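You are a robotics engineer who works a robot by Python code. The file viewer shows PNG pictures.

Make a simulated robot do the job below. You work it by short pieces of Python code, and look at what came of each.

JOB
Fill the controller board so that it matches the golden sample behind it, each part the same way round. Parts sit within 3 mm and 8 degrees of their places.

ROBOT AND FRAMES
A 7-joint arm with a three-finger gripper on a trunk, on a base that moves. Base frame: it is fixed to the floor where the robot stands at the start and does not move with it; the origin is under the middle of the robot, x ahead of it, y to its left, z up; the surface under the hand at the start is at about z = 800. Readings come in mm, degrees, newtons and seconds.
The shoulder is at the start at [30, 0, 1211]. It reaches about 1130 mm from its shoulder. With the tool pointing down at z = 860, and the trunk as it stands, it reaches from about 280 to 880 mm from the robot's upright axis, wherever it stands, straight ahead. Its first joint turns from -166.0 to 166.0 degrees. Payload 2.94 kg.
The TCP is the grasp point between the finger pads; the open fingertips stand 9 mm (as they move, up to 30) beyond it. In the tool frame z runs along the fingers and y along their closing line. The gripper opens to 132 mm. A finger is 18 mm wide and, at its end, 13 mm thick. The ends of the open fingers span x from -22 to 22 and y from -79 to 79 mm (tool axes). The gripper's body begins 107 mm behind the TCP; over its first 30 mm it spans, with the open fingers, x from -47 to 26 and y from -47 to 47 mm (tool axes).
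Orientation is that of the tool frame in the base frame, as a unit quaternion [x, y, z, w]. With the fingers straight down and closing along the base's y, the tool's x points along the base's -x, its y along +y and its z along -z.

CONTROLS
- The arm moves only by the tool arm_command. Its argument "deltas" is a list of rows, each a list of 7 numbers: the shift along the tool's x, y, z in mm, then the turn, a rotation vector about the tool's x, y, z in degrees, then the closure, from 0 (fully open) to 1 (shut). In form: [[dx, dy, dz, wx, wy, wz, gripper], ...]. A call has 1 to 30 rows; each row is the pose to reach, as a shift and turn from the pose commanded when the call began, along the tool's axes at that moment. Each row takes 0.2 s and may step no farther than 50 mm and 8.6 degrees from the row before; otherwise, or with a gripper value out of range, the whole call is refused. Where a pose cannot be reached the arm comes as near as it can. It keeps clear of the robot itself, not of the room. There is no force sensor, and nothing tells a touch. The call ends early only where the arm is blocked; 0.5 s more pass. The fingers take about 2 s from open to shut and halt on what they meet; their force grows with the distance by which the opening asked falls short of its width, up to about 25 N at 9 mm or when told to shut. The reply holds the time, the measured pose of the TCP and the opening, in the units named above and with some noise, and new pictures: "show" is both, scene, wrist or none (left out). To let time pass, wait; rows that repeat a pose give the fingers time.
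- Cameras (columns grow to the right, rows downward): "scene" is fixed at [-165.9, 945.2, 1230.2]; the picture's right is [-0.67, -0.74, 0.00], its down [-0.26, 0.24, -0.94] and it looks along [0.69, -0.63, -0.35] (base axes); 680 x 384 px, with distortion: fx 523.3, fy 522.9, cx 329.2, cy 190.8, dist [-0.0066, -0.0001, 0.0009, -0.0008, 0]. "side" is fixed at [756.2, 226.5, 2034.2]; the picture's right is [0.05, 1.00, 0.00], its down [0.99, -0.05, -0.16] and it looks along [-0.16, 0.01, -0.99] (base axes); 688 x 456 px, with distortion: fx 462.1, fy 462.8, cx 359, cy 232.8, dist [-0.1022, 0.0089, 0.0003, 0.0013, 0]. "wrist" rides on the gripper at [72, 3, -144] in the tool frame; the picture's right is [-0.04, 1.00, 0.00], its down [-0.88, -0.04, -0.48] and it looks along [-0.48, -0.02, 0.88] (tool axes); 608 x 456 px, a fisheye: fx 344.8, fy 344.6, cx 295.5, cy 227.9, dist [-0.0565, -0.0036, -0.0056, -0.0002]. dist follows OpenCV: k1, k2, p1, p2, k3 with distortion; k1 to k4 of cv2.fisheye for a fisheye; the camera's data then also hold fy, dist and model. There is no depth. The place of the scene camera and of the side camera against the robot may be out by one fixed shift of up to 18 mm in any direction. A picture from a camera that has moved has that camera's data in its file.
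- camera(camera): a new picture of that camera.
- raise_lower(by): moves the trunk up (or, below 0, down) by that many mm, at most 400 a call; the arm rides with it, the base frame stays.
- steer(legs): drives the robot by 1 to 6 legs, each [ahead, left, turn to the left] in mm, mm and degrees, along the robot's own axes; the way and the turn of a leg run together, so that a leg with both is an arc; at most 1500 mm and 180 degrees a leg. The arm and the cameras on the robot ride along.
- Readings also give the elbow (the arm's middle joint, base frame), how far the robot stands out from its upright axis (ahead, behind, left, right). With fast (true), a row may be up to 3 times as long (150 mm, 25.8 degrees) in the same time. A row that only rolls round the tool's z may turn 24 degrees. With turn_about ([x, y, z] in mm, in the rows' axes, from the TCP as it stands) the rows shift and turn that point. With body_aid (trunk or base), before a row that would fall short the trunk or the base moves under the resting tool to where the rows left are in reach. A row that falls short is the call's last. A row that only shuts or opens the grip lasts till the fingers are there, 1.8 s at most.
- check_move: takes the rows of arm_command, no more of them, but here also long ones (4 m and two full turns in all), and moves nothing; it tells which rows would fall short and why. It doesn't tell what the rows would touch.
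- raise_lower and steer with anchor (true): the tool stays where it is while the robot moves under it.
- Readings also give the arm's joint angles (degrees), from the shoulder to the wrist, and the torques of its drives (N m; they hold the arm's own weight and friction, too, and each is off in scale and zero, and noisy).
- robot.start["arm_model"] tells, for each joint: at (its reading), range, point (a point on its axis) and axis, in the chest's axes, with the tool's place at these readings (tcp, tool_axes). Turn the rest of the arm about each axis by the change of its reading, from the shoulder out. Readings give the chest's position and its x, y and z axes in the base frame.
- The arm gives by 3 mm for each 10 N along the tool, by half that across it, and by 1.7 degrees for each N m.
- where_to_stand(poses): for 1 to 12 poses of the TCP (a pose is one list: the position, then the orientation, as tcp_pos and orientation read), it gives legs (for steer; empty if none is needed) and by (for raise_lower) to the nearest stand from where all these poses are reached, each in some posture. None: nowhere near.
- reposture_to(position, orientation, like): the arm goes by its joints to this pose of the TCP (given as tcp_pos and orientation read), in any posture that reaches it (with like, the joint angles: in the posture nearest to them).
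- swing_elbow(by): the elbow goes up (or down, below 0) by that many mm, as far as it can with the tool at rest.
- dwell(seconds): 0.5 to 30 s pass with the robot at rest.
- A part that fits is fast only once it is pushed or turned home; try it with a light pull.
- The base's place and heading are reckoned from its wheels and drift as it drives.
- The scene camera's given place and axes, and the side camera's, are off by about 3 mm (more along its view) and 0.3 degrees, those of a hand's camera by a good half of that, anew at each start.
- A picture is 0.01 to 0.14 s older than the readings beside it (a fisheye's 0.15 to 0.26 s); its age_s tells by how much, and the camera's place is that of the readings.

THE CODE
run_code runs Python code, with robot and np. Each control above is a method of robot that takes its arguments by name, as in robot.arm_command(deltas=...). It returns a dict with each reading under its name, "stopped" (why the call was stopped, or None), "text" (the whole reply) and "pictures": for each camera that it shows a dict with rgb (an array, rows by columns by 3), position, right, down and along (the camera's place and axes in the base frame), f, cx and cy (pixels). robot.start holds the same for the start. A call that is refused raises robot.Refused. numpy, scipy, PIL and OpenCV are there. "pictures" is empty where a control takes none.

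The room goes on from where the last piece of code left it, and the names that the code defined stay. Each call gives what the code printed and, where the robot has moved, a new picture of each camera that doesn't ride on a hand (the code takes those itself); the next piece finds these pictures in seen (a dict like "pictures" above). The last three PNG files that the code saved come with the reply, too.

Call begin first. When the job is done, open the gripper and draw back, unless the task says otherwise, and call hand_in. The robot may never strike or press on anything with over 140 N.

Request:
begin()

```text
The code runs in /workdir/runs/start0.
t: 0.0
tcp_pos: [495.6, 43.1, 1108.8]
orientation: [0.0, 1.0, -0.001, -0.001]
gripper_width: 131.9
joint angles: [-5.2, 1.3, 21.2, 109.5, 0.0, 47.8, 5.2]
joint torques: [0.92, -20.47, -17.12, -13.69, 0.24, -0.39, 0.0]
elbow: [159.3, 10.2, 1625.8]
trunk travel left (down, up): [-275.0, 265.0]
robot x, y, heading: [2.5, -1.2, 0.2]
stands out: [552.0, 270.0, 274.0, 270.0]
chest position: [4.1, 1.1, 1209.5]
chest axes: [[1.0, 0.0, -0.0036], [0.0, 1.0, -0.0012], [0.0036, 0.0012, 1.0]]
at 0 s; pictures: scene, side
```

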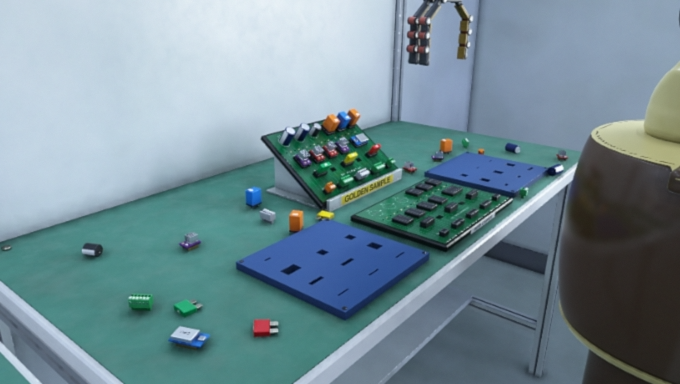

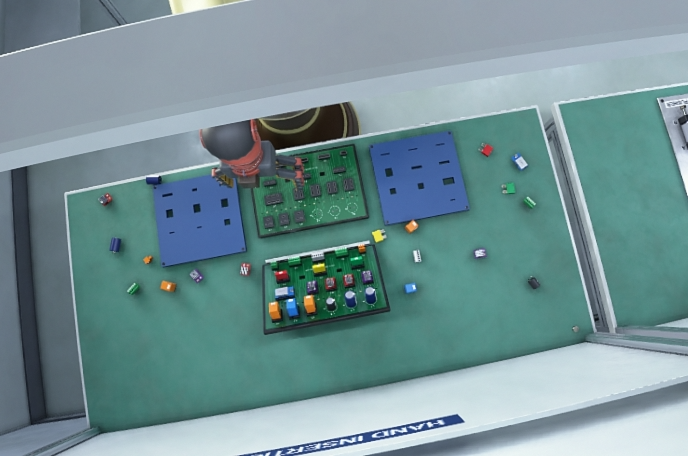

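```python
import cv2, json
from PIL import Image
print(robot.start.keys())
print(robot.start['arm_model'])
r=robot.camera(camera='wrist')
print(r['text'])
p=r['pictures']['wrist']
print({k:v for k,v in p.items() if k!='rgb'})
def save(name,img,s=1):
    if s!=1: img=cv2.resize(img,None,fx=s,fy=s,interpolation=cv2.INTER_CUBIC)
    Image.fromarray(img).save(name)
save('w.png',p['rgb'],2)
S=robot.start['pictures']
save('side.png',S['side']['rgb'][100:360,60:600],3)
save('scene.png',S['scene']['rgb'][80:380,50:620],3)
```

```text
dict_keys(['stopped', 'text', 't', 'tcp_pos', 'orientation', 'gripper_width', 'joint angles', 'joint torques', 'elbow', 'trunk travel left (down, up)', 'robot x, y, heading', 'stands out', 'chest position', 'chest axes', 'pictures', 'arm_model'])
{'at': [-5.16, 1.32, 21.23, 109.48, 0.0, 47.83, 5.16], 'range': [[-164.0, 164.0], [-84.0, 118.0], [-26.0, 95.0], [2.0, 147.0], [-164.0, 164.0], [-115.0, 115.0], [-172.0, 172.0]], 'point': [[26.3, -1.3, -176.8], [25.7, -1.5, 1.2], [30.0, -1.3, 224.7], [152.9, 9.6, 415.8], [278.6, 21.0, 358.7], [486.9, 40.0, 171.5], [487.4, 40.1, 101.5]], 'axis': [[0.0036, 0.0012, -1.0], [-0.0899, 0.996, 0.0009], [-0.0899, 0.996, 0.0009], [-0.0899, 0.996, 0.0009], [0.7422, 0.0676, -0.6667], [-0.0899, 0.996, 0.0009], [0.0061, 0.0015, -1.0]], 'slides': [False, False, False, False, False, False, False], 'tcp': [488.6, 40.4, -96.5], 'tool_axes': [[-1.0, 0.0, -0.0061], [0.0, 1.0, 0.0015], [0.0061, 0.0015, -1.0]]}
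taken
{'position': array([ 424.2,   46.6, 1253.5]), 'right': array([ 0.0429,  0.9991, -0.0037]), 'down': array([ 0.88  , -0.0361,  0.4736]), 'along': array([ 0.473 , -0.0236, -0.8807]), 'f': 344.8, 'cx': 295.5, 'cy': 227.9, 'fy': 344.6, 'dist': array([-0.0565, -0.0036, -0.0056, -0.0002]), 'model': 'fisheye', 'age_s': 0.194}
at 0 s; pictures: w.png, side.png, scene.png
```

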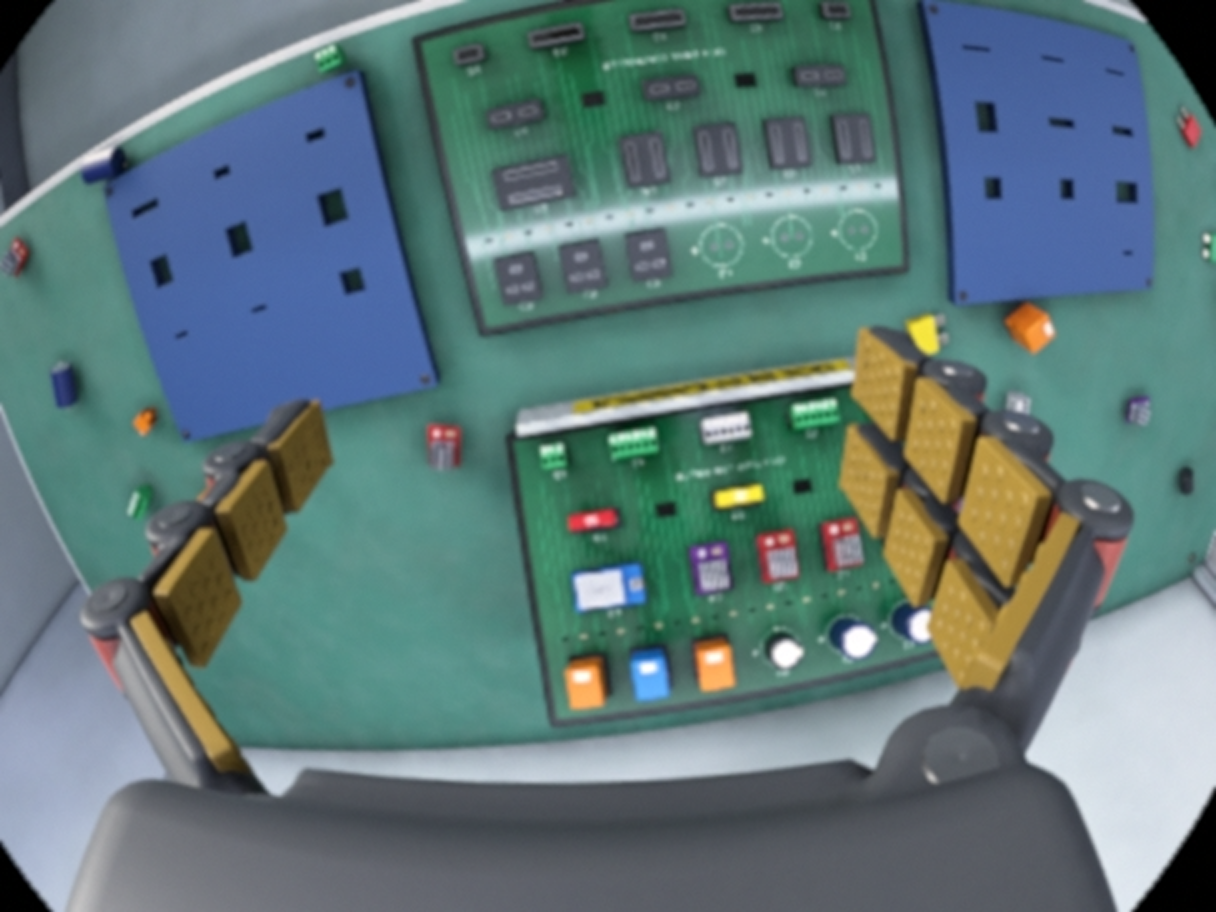

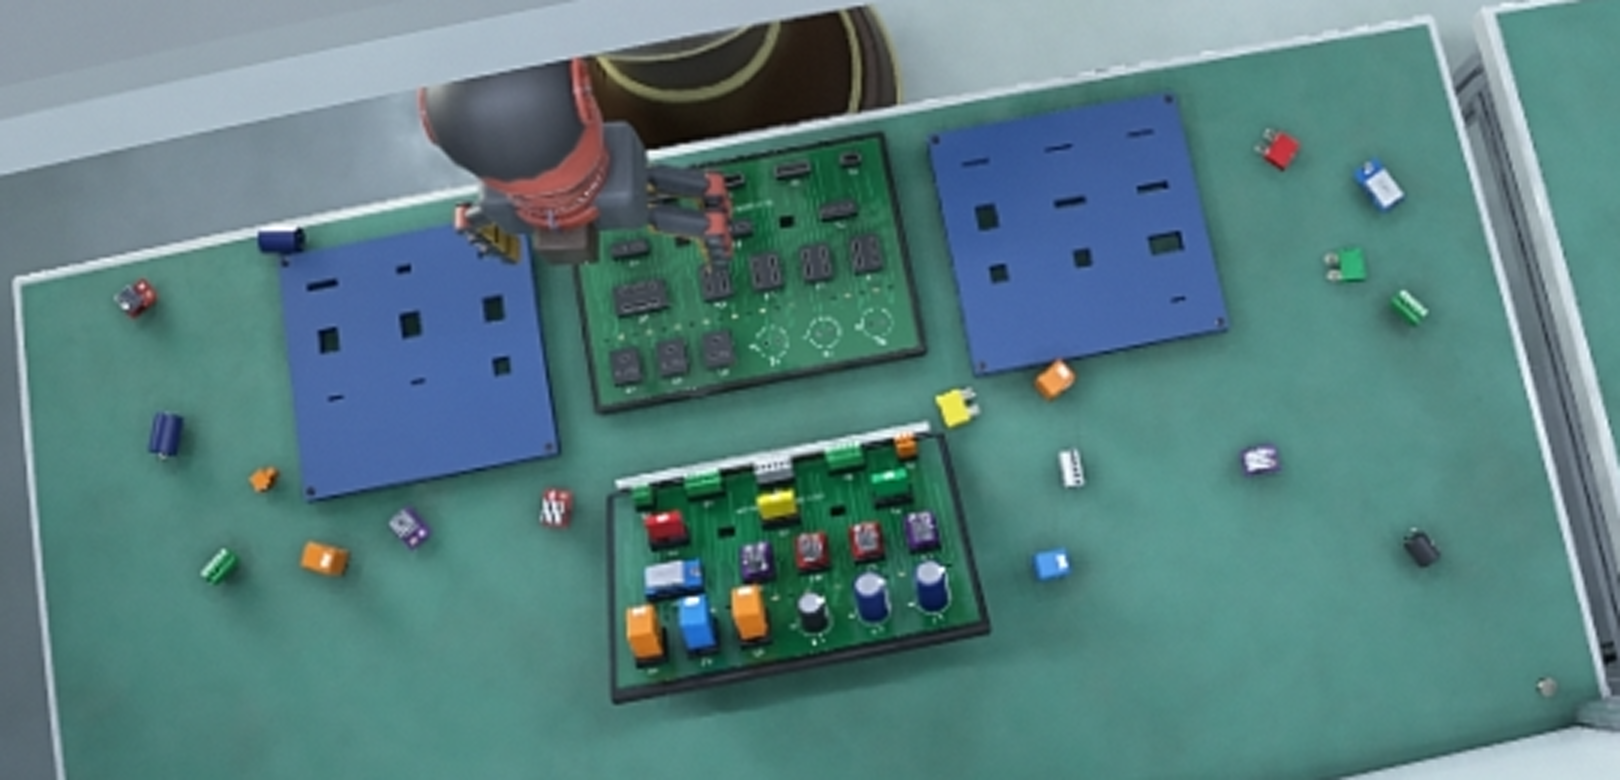

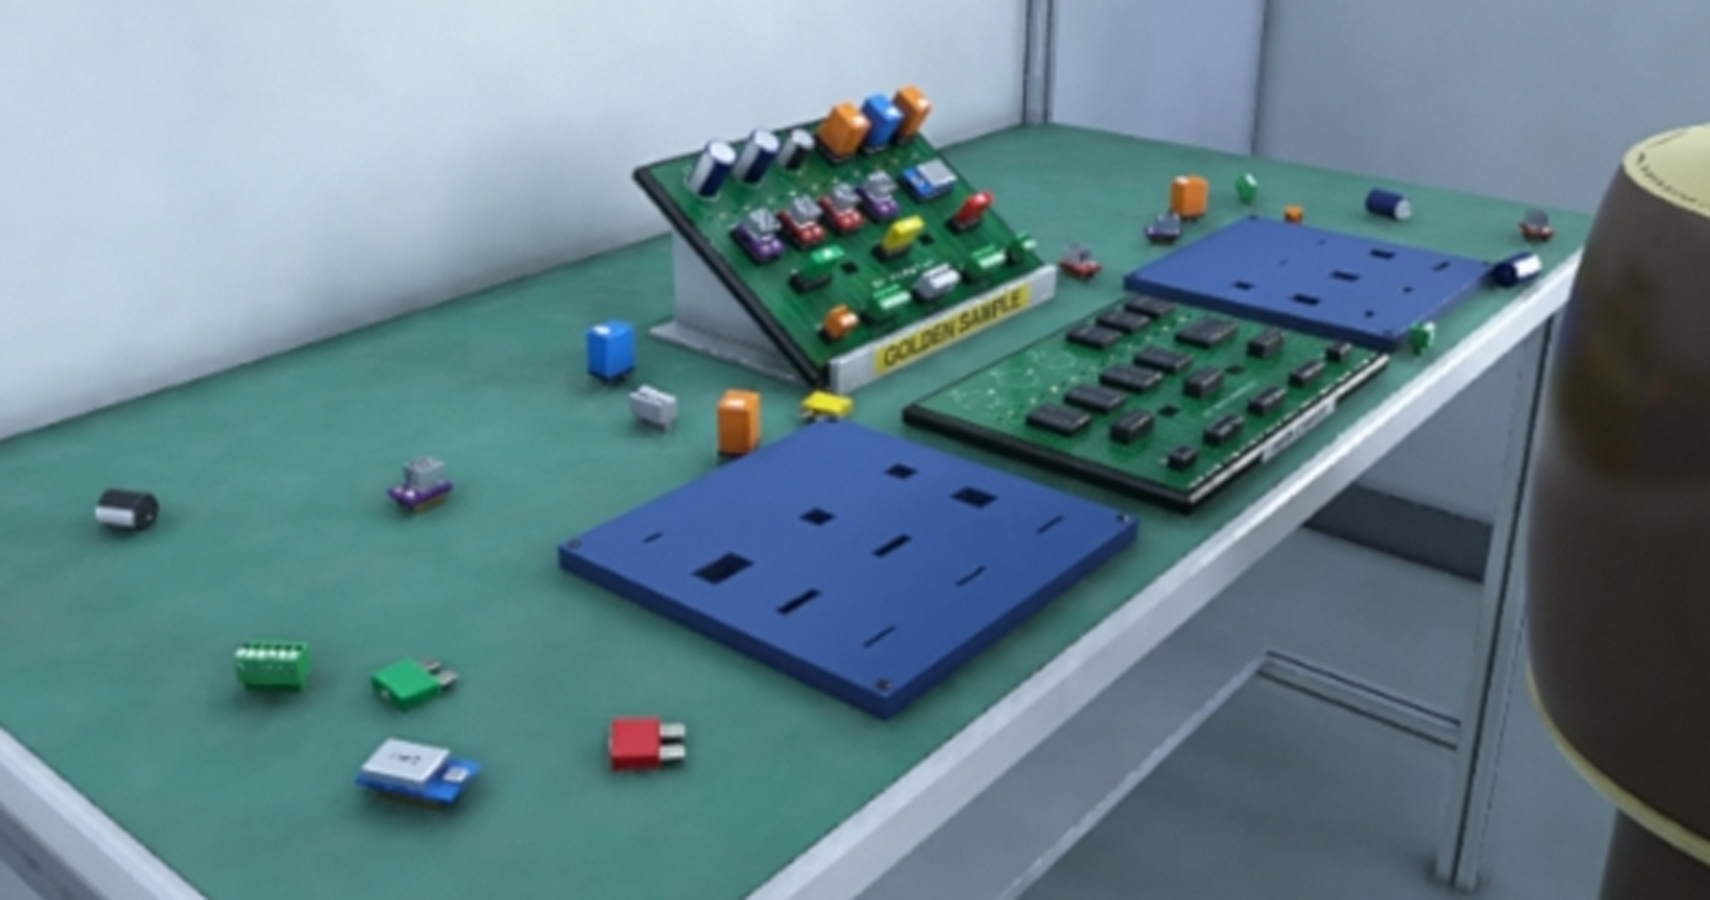

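```python
lib = r'''
import numpy as np, cv2, time, pickle
from PIL import Image, ImageDraw
from scipy.spatial.transform import Rotation as Rot
np.set_printoptions(precision=2, suppress=True, linewidth=160)
def save(name,img,s=1):
    if s!=1: img=cv2.resize(img,None,fx=s,fy=s,interpolation=cv2.INTER_CUBIC)
    Image.fromarray(img).save(name)
def camR(p):
    R=np.array([p['right'],p['down'],p['along']],float).T
    U,_,Vt=np.linalg.svd(R); return U@Vt
def Kof(p): return np.array([[p['f'],0,p['cx']],[0,p.get('fy',p['f']),p['cy']],[0,0,1.]])
def proj(p,X):
    X=np.atleast_2d(np.asarray(X,float)); c=(X-np.asarray(p['position']))@camR(p)
    d=np.asarray(p['dist'],float)
    if p.get('model')=='fisheye':
        r=np.hypot(c[:,0],c[:,1]); th=np.arctan2(r,c[:,2]); t2=th*th
        td=th*(1+d[0]*t2+d[1]*t2**2+d[2]*t2**3+d[3]*t2**4)
        s=td/np.maximum(r,1e-9); x=c[:,0]*s; y=c[:,1]*s
    else:
        a=c[:,0]/c[:,2]; b=c[:,1]/c[:,2]; r2=a*a+b*b
        k=1+d[0]*r2+d[1]*r2*r2+d[4]*r2**3
        x=a*k+2*d[2]*a*b+d[3]*(r2+2*a*a); y=b*k+d[2]*(r2+2*b*b)+2*d[3]*a*b
    return np.c_[p['f']*x+p['cx'],p.get('fy',p['f'])*y+p['cy']]
def ray(p,uv):
    uv=np.atleast_2d(np.asarray(uv,float)); d=np.asarray(p['dist'],float)
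    if p.get('model')=='fisheye':
        x=(uv[:,0]-p['cx'])/p['f']; y=(uv[:,1]-p['cy'])/p['fy']; td=np.hypot(x,y); th=td.copy()
        for i in range(25):
            t2=th*th; th=td/(1+d[0]*t2+d[1]*t2**2+d[2]*t2**3+d[3]*t2**4)
        s=np.sin(th)/np.maximum(td,1e-9); c=np.c_[x*s,y*s,np.cos(th)]
    else:
        n=cv2.undistortPoints(uv.reshape(-1,1,2),Kof(p),d).reshape(-1,2); c=np.c_[n,np.ones(len(n))]
        c/=np.linalg.norm(c,axis=1)[:,None]
    return c@camR(p).T
def hit(p,uv,z):
    r=ray(p,uv); o=np.asarray(p['position'],float); t=(z-o[2])/r[:,2]; return o+r*t[:,None]
def tri(obs):
    A=np.zeros((3,3)); b=np.zeros(3)
    for p,uv in obs:
        r=ray(p,uv)[0]; M=np.eye(3)-np.outer(r,r); A+=M; b+=M@np.asarray(p['position'])
    X=np.linalg.solve(A,b)
    return X,[float(np.round(np.linalg.norm(proj(p,X)[0]-np.asarray(uv)),2)) for p,uv in obs]
def plane_view(p,o,ex,ey,w,h,s):
    """picture of the plane centred on o; ex = picture right, ey = picture down; s px per mm"""
    W=int(round(w*s)); H=int(round(h*s))
    u,v=np.meshgrid((np.arange(W)-W/2)/s,(np.arange(H)-H/2)/s)
    X=np.asarray(o,float)+u.reshape(-1,1)*np.asarray(ex,float)+v.reshape(-1,1)*np.asarray(ey,float)
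    uv=proj(p,X).astype(np.float32)
    return cv2.remap(p['rgb'],uv[:,0].reshape(H,W),uv[:,1].reshape(H,W),cv2.INTER_CUBIC)
def Rdown(yaw=0):
    return Rot.from_euler('z',yaw,degrees=True).as_matrix()@np.diag([-1.,1,-1])
def Raa(ax,deg):
    ax=np.asarray(ax,float); return Rot.from_rotvec(ax/np.linalg.norm(ax)*np.radians(deg)).as_matrix()
'''
open('lib.py','w').write(lib); exec(lib)
import os; print(os.getcwd())
for i in range(4):
    r=robot.dwell(seconds=0.5); print(r['tcp_pos'],r['orientation'],r['gripper_width'],r['joint torques'])
print(r['text'])
p=robot.camera(camera='wrist'); print(p.keys())
S=robot.start['pictures']
for n,uv in dict(bA=(260,237),bB=(368,217),bC=(354,145),redfuse=(486,150),blackcap=(533,283),redL=(105,200),gL=(133,289)).items():
    print(n,hit(S['side'],uv,805))
```

```text
/workdir/runs/start0
[495.6, 42.8, 1108.9] [0.0, 1.0, -0.001, -0.001] 131.9 [1.07, -19.29, -16.91, -13.86, 0.27, -0.35, 0.05]
[495.8, 43.0, 1108.5] [0.0, 1.0, -0.001, -0.001] 131.9 [1.12, -20.56, -16.89, -13.98, 0.31, -0.33, 0.01]
[495.9, 43.0, 1108.5] [0.0, 1.0, -0.001, -0.001] 131.9 [1.01, -20.66, -17.57, -13.49, 0.26, -0.38, 0.01]
[495.9, 43.0, 1108.5] [0.0, 1.0, -0.001, -0.001] 131.9 [1.17, -19.67, -17.25, -13.93, 0.32, -0.24, 0.02]
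t: 2.0
tcp_pos: [495.9, 43.0, 1108.5]
orientation: [0.0, 1.0, -0.001, -0.001]
gripper_width: 131.9
joint angles: [-5.2, 1.4, 21.2, 109.4, -0.1, 47.9, 5.2]
joint torques: [1.17, -19.67, -17.25, -13.93, 0.32, -0.24, 0.02]
elbow: [159.3, 10.2, 1625.8]
trunk travel left (down, up): [-275.0, 265.0]
robot x, y, heading: [2.5, -1.2, 0.2]
stands out: [552.0, 270.0, 274.0, 270.0]
chest position: [4.2, 1.1, 1209.4]
chest axes: [[1.0, 0.0, -0.0036], [0.0, 1.0, -0.0012], [0.0036, 0.0012, 1.0]]
dict_keys(['stopped', 'text', 'taken', 'pictures'])
bA [[551.82 -31.81 805.  ]]
bB [[511.32 262.93 805.  ]]
bC [[304.74 234.54 805.  ]]
redfuse [[335.74 604.01 805.  ]]
blackcap [[712.59 696.66 805.  ]]
redL [[ 424.54 -476.49  805.  ]]
gL [[ 677.72 -385.07  805.  ]]
at 2 s; pictures: scene, side
```

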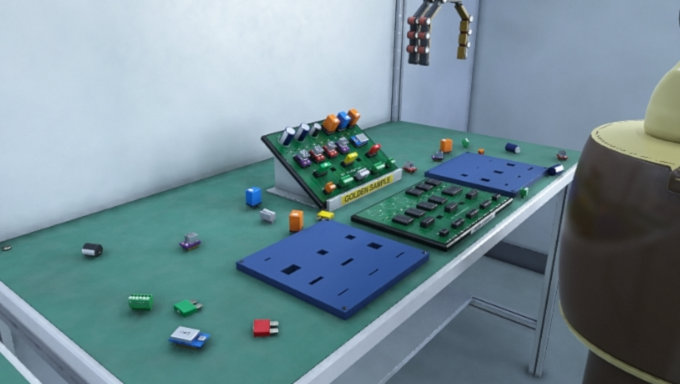

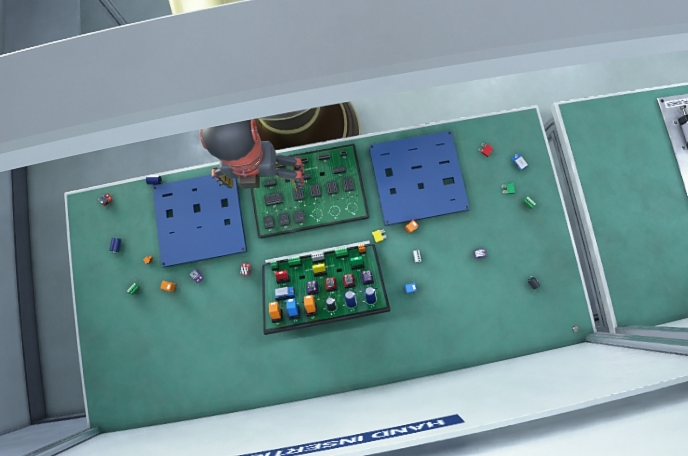

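```python
lib2 = r'''
class St: pass
if 'st' not in globals():
    st=St(); st.g=0.0; st.r=None; st.shots={}
def upd(r):
    st.r=r; st.P=np.array(r['tcp_pos'],float); st.R=Rot.from_quat(r['orientation']).as_matrix(); st.w=r['gripper_width']
    st.q=np.array(r['joint angles']); st.tau=np.array(r['joint torques'])
    if r.get('stopped'): print('STOPPED:',r['stopped'])
    return r
def rd(t=0.5): return upd(robot.dwell(seconds=t))
def rows_for(d,w,g,step,astep,n=None):
    n=n or max(1,int(np.ceil(max(np.linalg.norm(d)/step,np.linalg.norm(w)/astep))))
    return [[*(d*(i+1)/n).tolist(),*(w*(i+1)/n).tolist(),float(g)] for i in range(n)]
def move(P=None,R=None,g=None,step=30,astep=7,fix=0,check=True,aid=None):
    """straight move to an absolute pose, reckoned from the measured pose (free air)"""
    if g is not None: st.g=g
    P=st.P.copy() if P is None else np.asarray(P,float); R=st.R.copy() if R is None else R
    while True:
        d=st.R.T@(P-st.P); w=np.degrees(Rot.from_matrix(st.R.T@R).as_rotvec())
        rows=rows_for(d,w,st.g,step,astep); more=len(rows)>30; rows=rows[:30]
        kw={} if aid is None else dict(body_aid=aid)
        r=upd(robot.arm_command(deltas=rows,**kw))
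        if r['stopped']: raise RuntimeError(r['text'])
        if not more: break
    for i in range(fix):
        d=st.R.T@(P-st.P); w=np.degrees(Rot.from_matrix(st.R.T@R).as_rotvec())
        if np.linalg.norm(d)<0.35 and np.linalg.norm(w)<0.25: break
        upd(robot.arm_command(deltas=rows_for(d,w,st.g,step,astep)))
    e=np.linalg.norm(P-st.P)
    if check and e>4: raise RuntimeError('short by %.1f: %s'%(e,st.r['text']))
def rel(dw,g=None,step=10,n=None):
    """shift in base axes from the commanded pose"""
    if g is not None: st.g=g
    return upd(robot.arm_command(deltas=rows_for(st.R.T@np.asarray(dw,float),np.zeros(3),st.g,step,7,n)))
def grip(g,n=2):
    st.g=g; upd(robot.arm_command(deltas=[[0,0,0,0,0,0,float(g)]]*n)); return st.w
def shot(name=None,cam='wrist',n=1):
    ps=[robot.camera(camera=cam)['pictures'][cam] for i in range(n)]
    p=dict(ps[-1])
    if n>1:
        p['rgb']=np.mean([q['rgb'] for q in ps],0).round().astype(np.uint8)
        for k in ('position','right','down','along'): p[k]=np.mean([q[k] for q in ps],0)
    p['P']=st.P.copy(); p['R']=st.R.copy(); p['w']=st.w
    if name: st.shots[name]=p
    return p
def chk(P,R):
    d=st.R.T@(np.asarray(P,float)-st.P); w=np.degrees(Rot.from_matrix(st.R.T@R).as_rotvec())
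    return robot.check_move(deltas=[[*d.tolist(),*w.tolist(),st.g]])['text']
def tile(ims,nc):
    h=max(i.shape[0] for i in ims); w=max(i.shape[1] for i in ims); nr=-(-len(ims)//nc)
    o=np.zeros((nr*(h+2),nc*(w+2),3),np.uint8)
    for k,i in enumerate(ims): r,c=divmod(k,nc); o[r*(h+2):r*(h+2)+i.shape[0],c*(w+2):c*(w+2)+i.shape[1]]=i
    return o
def up(img,s): return cv2.resize(img,None,fx=s,fy=s,interpolation=cv2.INTER_CUBIC)
'''
open('lib2.py','w').write(lib2); exec(lib2)
rd()
move([450,300,1000],Rdown(45),fix=1)
print(st.P, st.q)
ims=[];ws=[]
for g in (0,0.4,0.6,0.75,0.85,1.0):
    print(g,grip(g,3),st.P)
    s=shot('fs%.2f'%g,'scene',3); w=shot('fw%.2f'%g)
    uv=proj(s,st.P)[0]; x,y=int(uv[0]),int(uv[1])
    im=up(s['rgb'][max(y-80,0):y+30,x-60:x+60],4); cv2.circle(im,(int((uv[0]-x+60.5)*4),int((uv[1]-max(y-80,0)+.5)*4)),3,(255,0,0),-1)
    ims.append(im); 
    wi=w['rgb'].copy(); u=proj(w,st.P)[0]; cv2.circle(wi,(int(u[0]),int(u[1])),2,(255,0,0),-1); ws.append(wi)
save('a.png',tile(ims,3)); save('b.png',tile(ws,3))
```

```text
[ 449.   301.1 1000. ] [-35.3  13.1  26.6 102.8   0.5  37.1 -10. ]
0 131.9 [ 448.9  301.1 1000. ]
0.4 78.9 [448.9 300.7 999.9]
0.6 52.8 [449.  299.8 999.8]
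0.75 32.7 [ 449.4  300.2 1000.1]
0.85 20.1 [ 449.2  299.8 1000.3]
1.0 0.0 [ 450.9  299.7 1000.6]
at 15 s; pictures: scene, side, a.png, b.png
```

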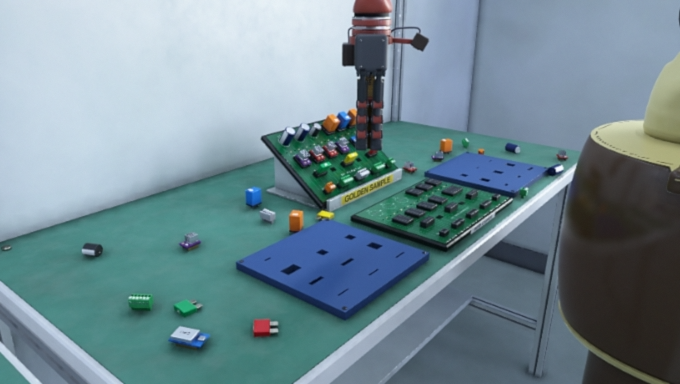

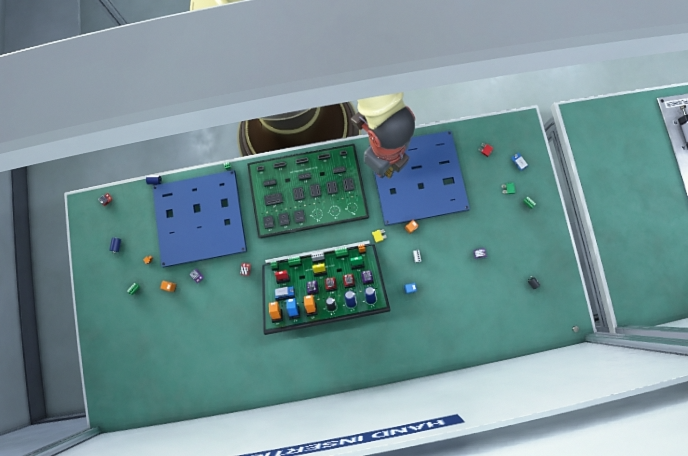

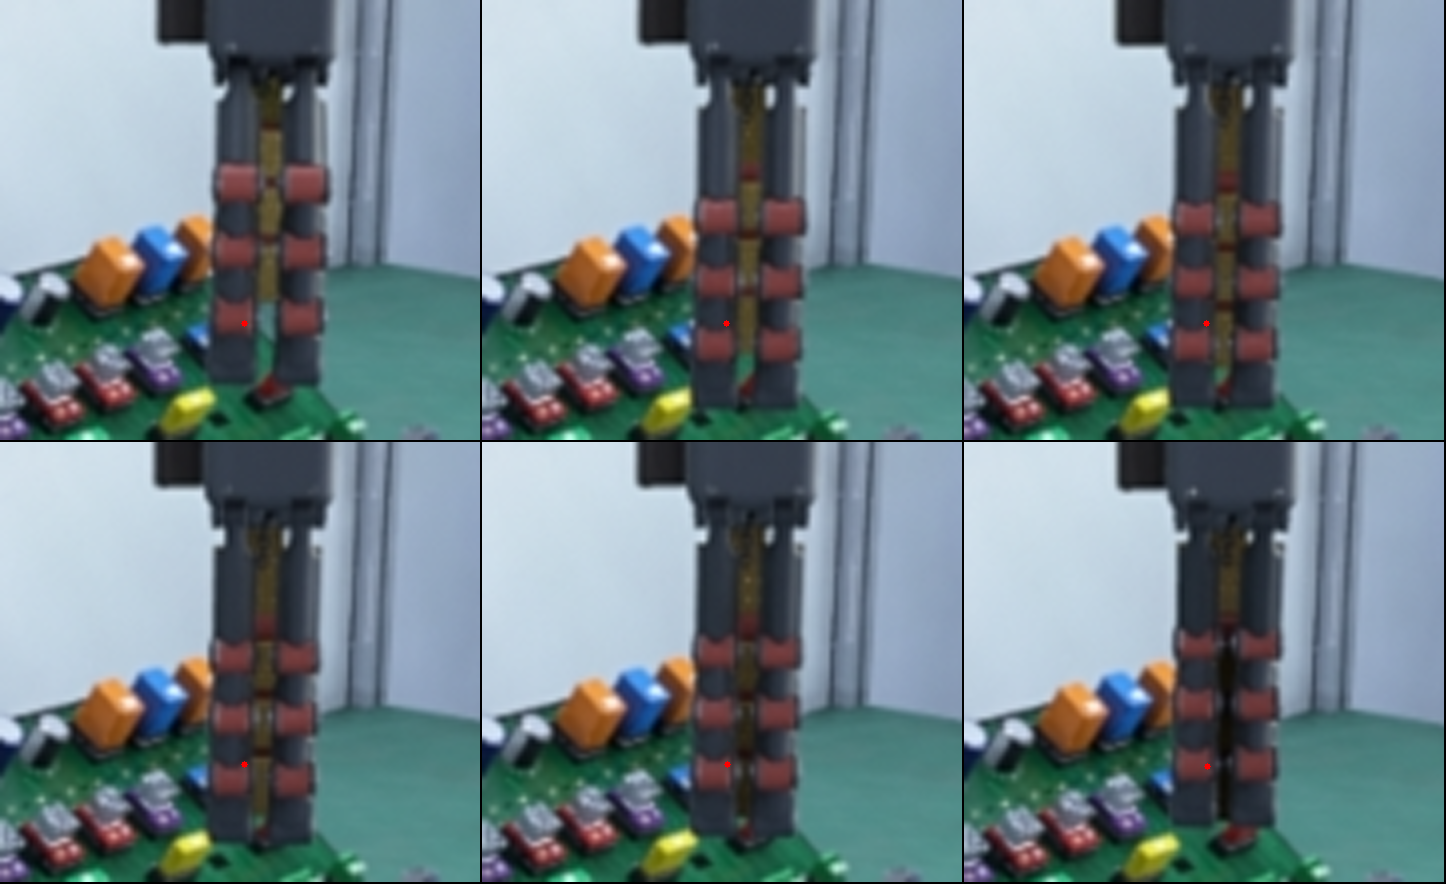

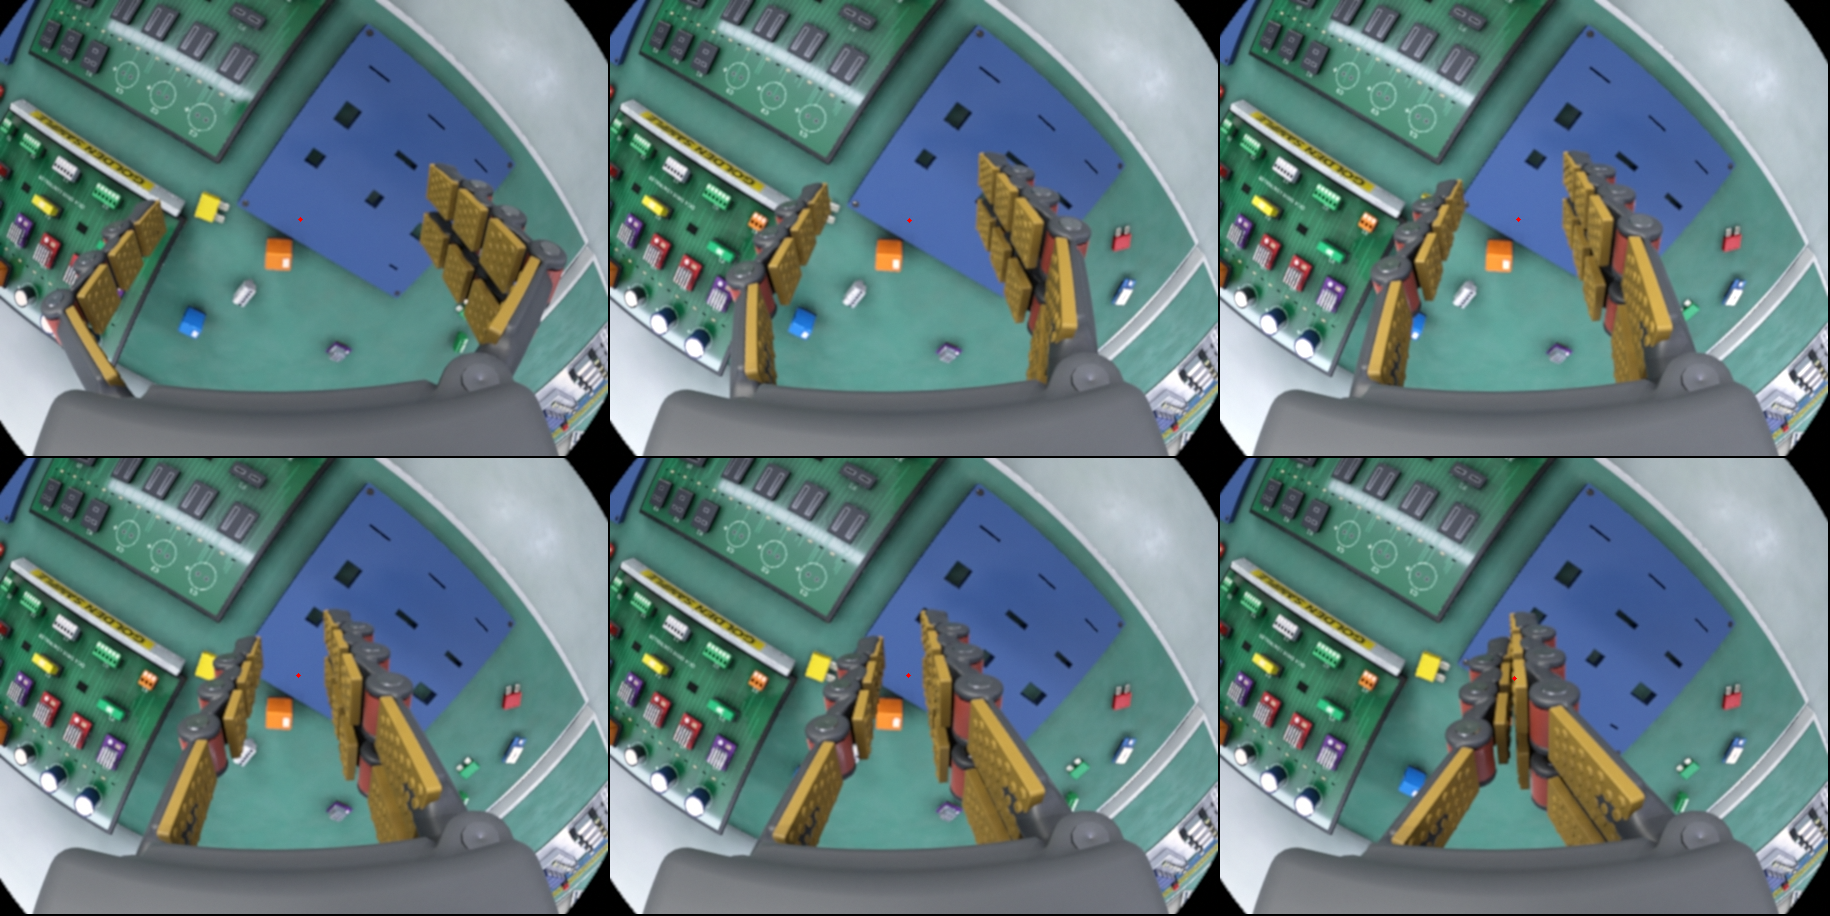

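```python
move([330,480,930],Rdown(-43),fix=1)
print(st.P, st.q)
ims=[];ws=[]
for g in (1.0,0.9,0.8,0.7,0.5,0.0):
    print(g,grip(g,3),st.P)
    s=shot('gs%.2f'%g,'scene',3); w=shot('gw%.2f'%g,n=2)
    im=plane_view(s,st.P-st.R[:,2]*30,st.R[:,1],st.R[:,2],170,160,3)
    for z in range(-100,50,10): cv2.line(im,(0,int((z+110)*3)),(12 if z else 40,int((z+110)*3)),(255,255,0),1)
    ims.append(im)
save('a.png',tile(ims,3))
```

```text
[329.  480.  928.2] [-58.   23.9  28.1  93.8  -0.2  33.7 100.9]
1.0 0.0 [329.1 479.8 928.4]
0.9 12.5 [329.4 480.1 928.6]
0.8 26.0 [329.4 479.7 929.6]
0.7 39.9 [329.3 479.5 929.2]
0.5 66.3 [329.6 479.8 929.4]
0.0 131.4 [329.8 479.9 929.2]
at 27 s; pictures: scene, side, a.png
```

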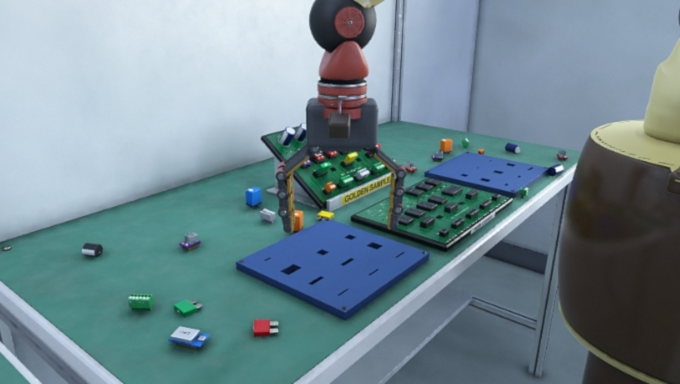

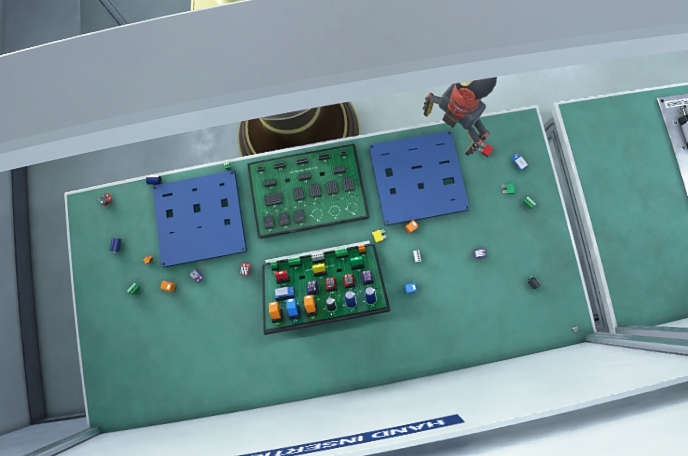

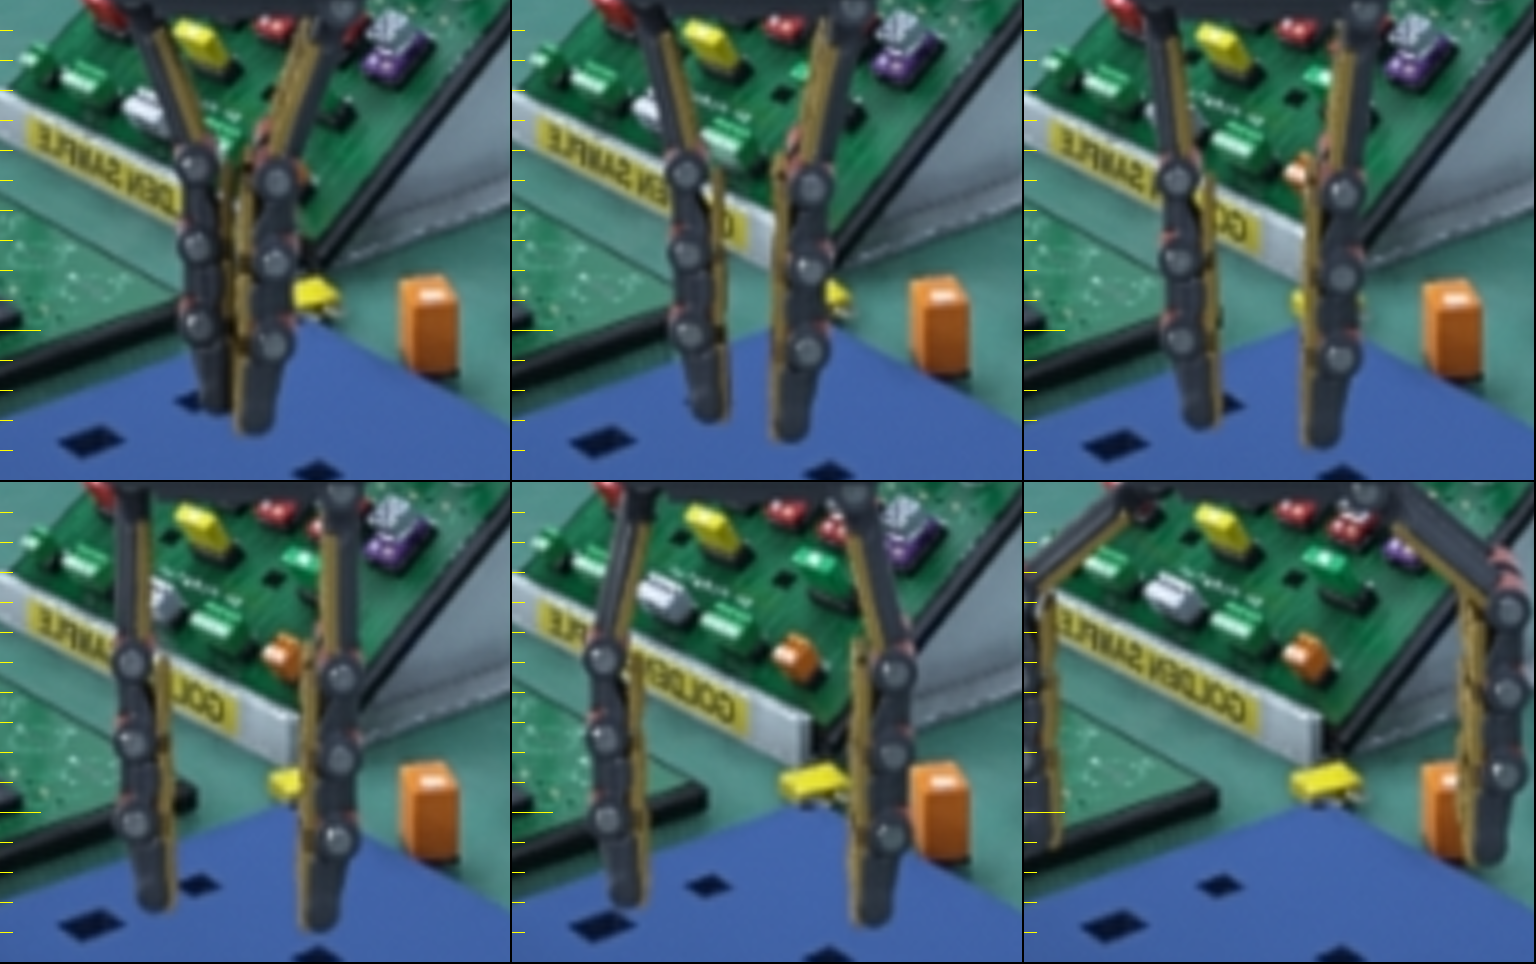

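```python
move([420,300,960],Rdown(8),g=0)
B=[]
for i,(x,y,z,yaw) in enumerate([(440,190,880,8),(450,105,880,8),(460,20,880,8),(520,35,930,8),(505,120,930,8),(490,200,930,8),(430,100,900,60),(430,100,900,-50),(430,110,900,100),(440,100,900,-90)]):
    if i==7: move([430,100,920],Rdown(0))
    if i==8: move([430,100,920],Rdown(30))
    if i==9: move([430,100,920],Rdown(0))
    move([x,y,z],Rdown(yaw)); rd(0.6)
    p=shot('B%d'%i,n=3); B.append(p); print(i,st.P,st.q)
save('a.png',B[1]['rgb'],2); save('b.png',B[4]['rgb'],2)
```

```text
0 [439.8 188.3 882.5] [-24.9  16.1  36.8 107.2  -1.   19.7  18.2]
1 [448.6 105.6 877.9] [-14.1  15.   37.9 109.1  -0.3  17.8   6.1]
2 [461.8  19.1 882.9] [ -2.7  14.4  37.8 109.3  -0.2  18.3  -4.9]
3 [517.1  33.9 929.2] [ -4.1  15.5  32.8 103.6  -0.2  28.   -3.6]
Traceback (most recent call last):
  File "code5", line 8, in <module>
    move([x,y,z],Rdown(yaw)); rd(0.6)
    ~~~~^^^^^^^^^^^^^^^^^^^^
RuntimeError: short by 4.7: t: 37.6
tcp_pos: [508.6, 122.9, 930.9]
orientation: [-0.069, 0.998, 0.004, -0.001]
gripper_width: 131.4
joint angles: [-14.0, 15.5, 32.8, 103.2, 1.1, 28.2, 5.2]
joint torques: [1.72, -25.72, -18.41, -9.34, 0.23, -0.25, 0.01]
elbow: [276.9, 59.5, 1545.1]
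joints allow a turn about the tool's z of: [160.0, -170.0]
trunk travel left (down, up): [-275.0, 265.0]
robot x, y, heading: [2.5, -1.2, 0.2]
stands out: [568.0, 270.0, 275.0, 270.0]
chest position: [4.9, 2.1, 1209.4]
chest axes: [[1.0, 0.0001, -0.0043], [-0.0001, 1.0, -0.002], [0.0043, 0.002, 1.0]]
at 38 s; pictures: scene, side
```

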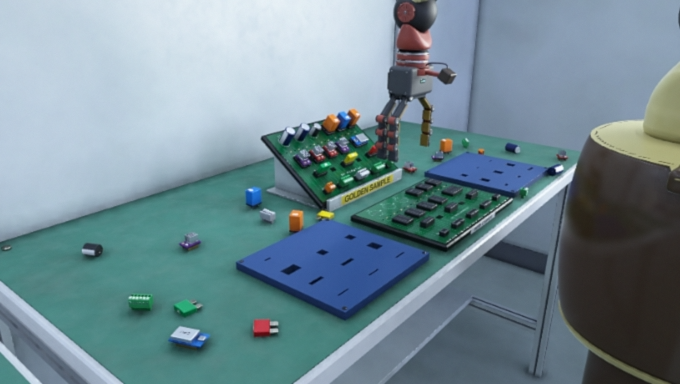

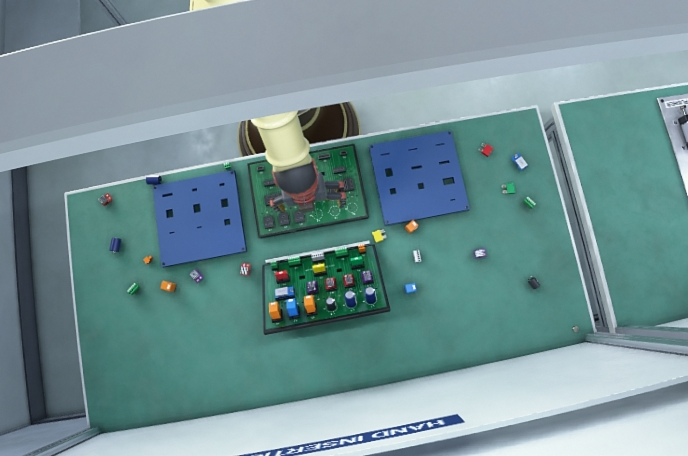

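```python
def eul(R,R0): return np.degrees(Rot.from_matrix(R@R0.T).as_rotvec())
def watch(n=6,t=0.5):
    for i in range(n):
        r=rd(t); print(r['t'],st.P,eul(st.R,Rdown(8)),r['chest position'])
watch(6)
for d in ([0,80,0],[0,-80,0],[0,0,2.0],[2.0,0,0]):
    r=upd(robot.arm_command(deltas=rows_for(np.array(d,float),np.zeros(3),0,20,7))); print('cmd',d,r['t'],st.P,eul(st.R,Rdown(8)))
    watch(5)
```

```text
38.1 [508.6 122.6 930.9] [ 0.45  0.15 -0.09] [4.8, 2.0, 1209.4]
38.6 [508.6 122.6 930.9] [ 0.45  0.15 -0.09] [4.8, 2.0, 1209.4]
39.1 [508.6 122.6 930.9] [ 0.45  0.15 -0.09] [4.8, 2.0, 1209.4]
39.6 [508.6 122.6 930.9] [ 0.45  0.15 -0.09] [4.8, 2.0, 1209.4]
40.2 [508.6 122.6 930.9] [ 0.45  0.15 -0.09] [4.8, 2.0, 1209.4]
40.7 [508.6 122.6 930.9] [ 0.45  0.15 -0.09] [4.8, 2.0, 1209.4]
cmd [0, 80, 0] 42.0 [495.8 201.  930.1] [ 0.45  0.15 -0.09]
42.5 [495.7 201.4 929.9] [ 0.45  0.15 -0.09] [5.0, 3.2, 1211.0]
43.0 [495.7 201.3 929.9] [ 0.45  0.15 -0.09] [5.0, 3.2, 1211.0]
43.5 [495.7 201.3 930. ] [ 0.45  0.15 -0.09] [5.0, 3.2, 1211.0]
44.0 [495.7 201.3 930. ] [ 0.45  0.15 -0.09] [5.0, 3.2, 1211.0]
44.6 [495.7 201.3 930. ] [ 0.45  0.15 -0.09] [5.0, 3.2, 1211.0]
cmd [0, -80, 0] 45.8 [506.5 121.8 930.6] [ 0.67  0.28 -0.2 ]
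46.3 [506.7 122.2 930.5] [ 0.45  0.15 -0.2 ] [5.5, 2.3, 1215.9]
46.8 [506.2 122.8 931.2] [ 0.45  0.15 -0.2 ] [5.5, 2.4, 1215.9]
47.3 [506.2 122.8 931.2] [ 0.45  0.15 -0.2 ] [5.5, 2.4, 1215.9]
47.8 [506.2 122.8 931.2] [ 0.45  0.15 -0.2 ] [5.5, 2.4, 1215.9]
48.3 [506.2 122.8 931.2] [ 0.45  0.15 -0.2 ] [5.5, 2.4, 1215.9]
cmd [0, 0, 2.0] 48.8 [506.6 122.5 928.7] [ 0.45  0.15 -0.2 ]
49.3 [506.2 122.  928.2] [ 0.45  0.15 -0.2 ] [5.4, 2.4, 1215.9]
49.8 [506.2 122.  928.3] [ 0.45  0.15 -0.2 ] [5.5, 2.4, 1215.9]
50.3 [506.3 122.  928.3] [ 0.45  0.15 -0.2 ] [5.5, 2.4, 1215.9]
50.9 [506.3 122.  928.3] [ 0.45  0.15 -0.2 ] [5.5, 2.4, 1215.9]
51.4 [506.3 122.  928.3] [ 0.45  0.15 -0.2 ] [5.5, 2.4, 1215.9]
cmd [2.0, 0, 0] 51.8 [503.9 123.3 929.2] [ 0.45  0.15 -0.2 ]
52.3 [504.3 123.4 929.1] [ 0.45  0.15 -0.2 ] [5.5, 2.4, 1215.9]
52.8 [504.3 123.4 929.1] [ 0.45  0.15 -0.2 ] [5.5, 2.4, 1215.9]
53.3 [504.3 123.4 929.1] [ 0.45  0.15 -0.2 ] [5.5, 2.4, 1215.9]
53.9 [504.3 123.4 929.1] [ 0.45  0.15 -0.2 ] [5.5, 2.4, 1215.9]
54.4 [504.3 123.4 929.1] [ 0.45  0.15 -0.2 ] [5.5, 2.4, 1215.9]
at 54 s; pictures: scene, side
```

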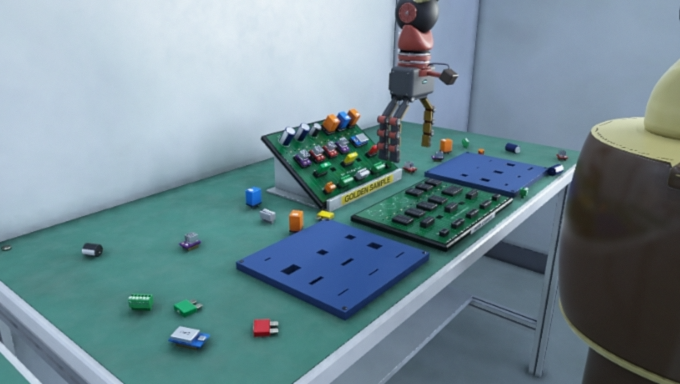

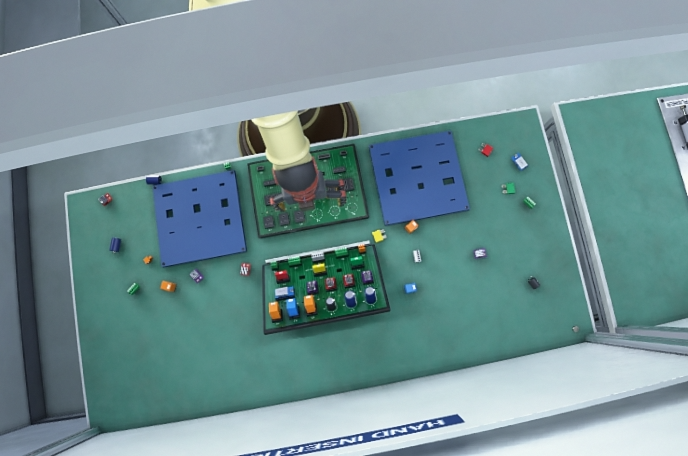

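```python
lib3 = r'''
def sync(): st.Pc=st.P.copy(); st.Rc=st.R.copy()
def cmd(P,R,step=30,astep=7,n=None,hold=0,aid=None):
    """straight move of the commanded pose"""
    P=np.asarray(P,float)
    while True:
        d=st.Rc.T@(P-st.Pc); w=np.degrees(Rot.from_matrix(st.Rc.T@R).as_rotvec())
        rows=rows_for(d,w,st.g,step,astep,n); rows=rows+[rows[-1]]*hold; more=len(rows)-hold>30; rows=rows[:30]
        kw={} if aid is None else dict(body_aid=aid)
        r=upd(robot.arm_command(deltas=rows,**kw))
        l=np.array(rows[-1]); st.Pc=st.Pc+st.Rc@l[:3]; st.Rc=st.Rc@Rot.from_rotvec(np.radians(l[3:6])).as_matrix()
        if r['stopped']:
            sync(); raise RuntimeError(r['text'])
        if not more: return r
def rerr(R): return np.degrees(Rot.from_matrix(R@st.R.T).as_rotvec())
def trim(P,R,tol=0.35,atol=0.3,n=8,gain=0.6,verbose=False,mask=(1,1,1)):
    P=np.asarray(P,float); mask=np.array(mask,float)
    for i in range(n):
        rd(0.5)
        e=(P-st.P)*mask; a=rerr(R)
        if verbose: print(i,e,a)
        if np.linalg.norm(e)<tol and np.linalg.norm(a)<atol: return True
        if np.linalg.norm(e)>8: raise RuntimeError('far off %s'%e)
        if i<n-1: cmd(st.Pc+gain*e,Rot.from_rotvec(np.radians(a*gain*(np.linalg.norm(a)>0.15))).as_matrix()@st.Rc)
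    return False
def move(P=None,R=None,g=None,step=30,astep=7,tol=None,aid=None,**kw):
    if g is not None: st.g=g
    P=st.Pc.copy() if P is None else np.asarray(P,float); R=st.Rc.copy() if R is None else R
    r=cmd(P,R,step,astep,aid=aid)
    e=np.linalg.norm(P-st.P)
    if e>7 or np.linalg.norm(rerr(R))>3:
        t=r['text']; rd(1); sync(); raise RuntimeError('short by %.1f: %s'%(e,t))
    if tol: return trim(P,R,tol,**kw)
def rel(dw,g=None,step=10,n=None,hold=0):
    if g is not None: st.g=g
    return cmd(st.Pc+np.asarray(dw,float),st.Rc,step,n=n,hold=hold)
def gw(w): return float(np.clip(1-w/132.,0,1))
'''
open('lib3.py','w').write(lib3); exec(lib3)
sync()
for i,(x,y,z,yaw) in enumerate([(505,120,930,8),(490,200,930,8),(430,100,900,60),(430,110,900,100),(430,100,900,-50),(440,100,900,-90)]):
    i+=4
    if i==8: move([430,100,920],Rdown(0))
    ok=move([x,y,z],Rdown(yaw),tol=0.35,verbose=(i<7)); rd(0.6)
    p=shot('B%d'%i,n=3); B.append(p); print(i,ok,st.P,'cmd-meas',st.Pc-st.P,rerr(st.Rc),st.q)
save('a.png',B[1]['rgb'],2); save('b.png',B[4]['rgb'],2)
```

```text
0 [ 1.1  1.6 -0.6] [-0.11 -0.01 -0.38]
1 [-0.4 -0.5 -0.1] [0.  0.  0.2]
2 [-0.1  2.   2.7] [0.  0.  0.2]
3 [-0.9 -1.2 -0.4] [-0.11 -0.12 -0.26]
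4 [-0.5 -0.6  0.3] [-0.11 -0.12 -0.26]
5 [-0.4 -0.8 -0.2] [0.44 0.26 0.2 ]
6 [0.1 1.2 1.3] [ 0.12 -0.11  0.2 ]
7 [ 0.1  0.3 -1.1] [ 0.12 -0.11  0.2 ]
4 False [504.8 119.7 931.1] cmd-meas [-0.46  1.32  0.7 ] [ 0.26 -0.16  0.16] [-14.1  15.5  33.3 103.3  -0.2  27.7   6.5]
0 [-1.7  2.1  0. ] [ 0.24 -0.21 -0.26]
1 [0.7 0.3 0.3] [ 0.24 -0.21 -0.26]
2 [ 0.1 -0.5  1. ] [-0.24  0.1   0.2 ]
3 [ 0.1 -0.5  1. ] [-0.24  0.1   0.2 ]
4 [0.8 1.2 1.4] [-0.01  0.11 -0.15]
5 [ 0.1 -0.8 -1.4] [-0.01  0.11 -0.15]
6 [ 0.1 -0.8 -1.3] [-0.01  0.11 -0.15]
7 [-0.1  1.   0.1] [-0.01  0.11 -0.15]
5 False [490.2 199.  929.9] cmd-meas [-0.08  1.6   0.7 ] [-0.01  0.18 -0.48] [-23.4  16.5  33.1 101.8  -0.3  28.1  15.6]
0 [ 0.5  2.7 -0.2] [ 0.16 -0.04  0.1 ]
1 [1.4 0.  1. ] [ 0.16 -0.04  0.1 ]
2 [-0.5  0.1 -0.2] [-0.11  0.2  -0.41]
3 [-1.1  0.3  0.1] [-0.16  0.04  0.16]
4 [-0.2  1.9  1.7] [-0.16  0.04  0.25]
5 [ 0.  -2.7  0. ] [ 0.    0.   -0.16]
6 [ 0.4 -0.6 -1. ] [ 0.1   0.06 -0.26]
7 [ 0.2  0.7 -0.3] [0.  0.  0.1]
6 False [429.9  99.4 900.3] cmd-meas [0.4  1.62 0.54] [-0.01  0.15 -0.04] [-13.9  10.8  38.8 112.2   0.   18.1 -45.9]
7 False [431.1 109.5 900.9] cmd-meas [-0.56  1.82 -0.12] [ 0.09  0.07 -0.12] [-15.2  10.9  38.7 111.8   0.1  18.3 -84.9]
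8 False [429.6 100.9 899.2] cmd-meas [0.16 0.84 1.16] [ 0.35  0.04 -0.31] [-14.2  10.1  39.8 111.6  -0.9  18.2  64.8]
9 False [438.8 101.1 899.2] cmd-meas [1.02 1.96 1.88] [ 0.13 -0.03 -0.21] [-13.8  10.9  39.5 110.4  -0.2  19.  104.1]
at 116 s; pictures: scene, side, a.png, b.png
```

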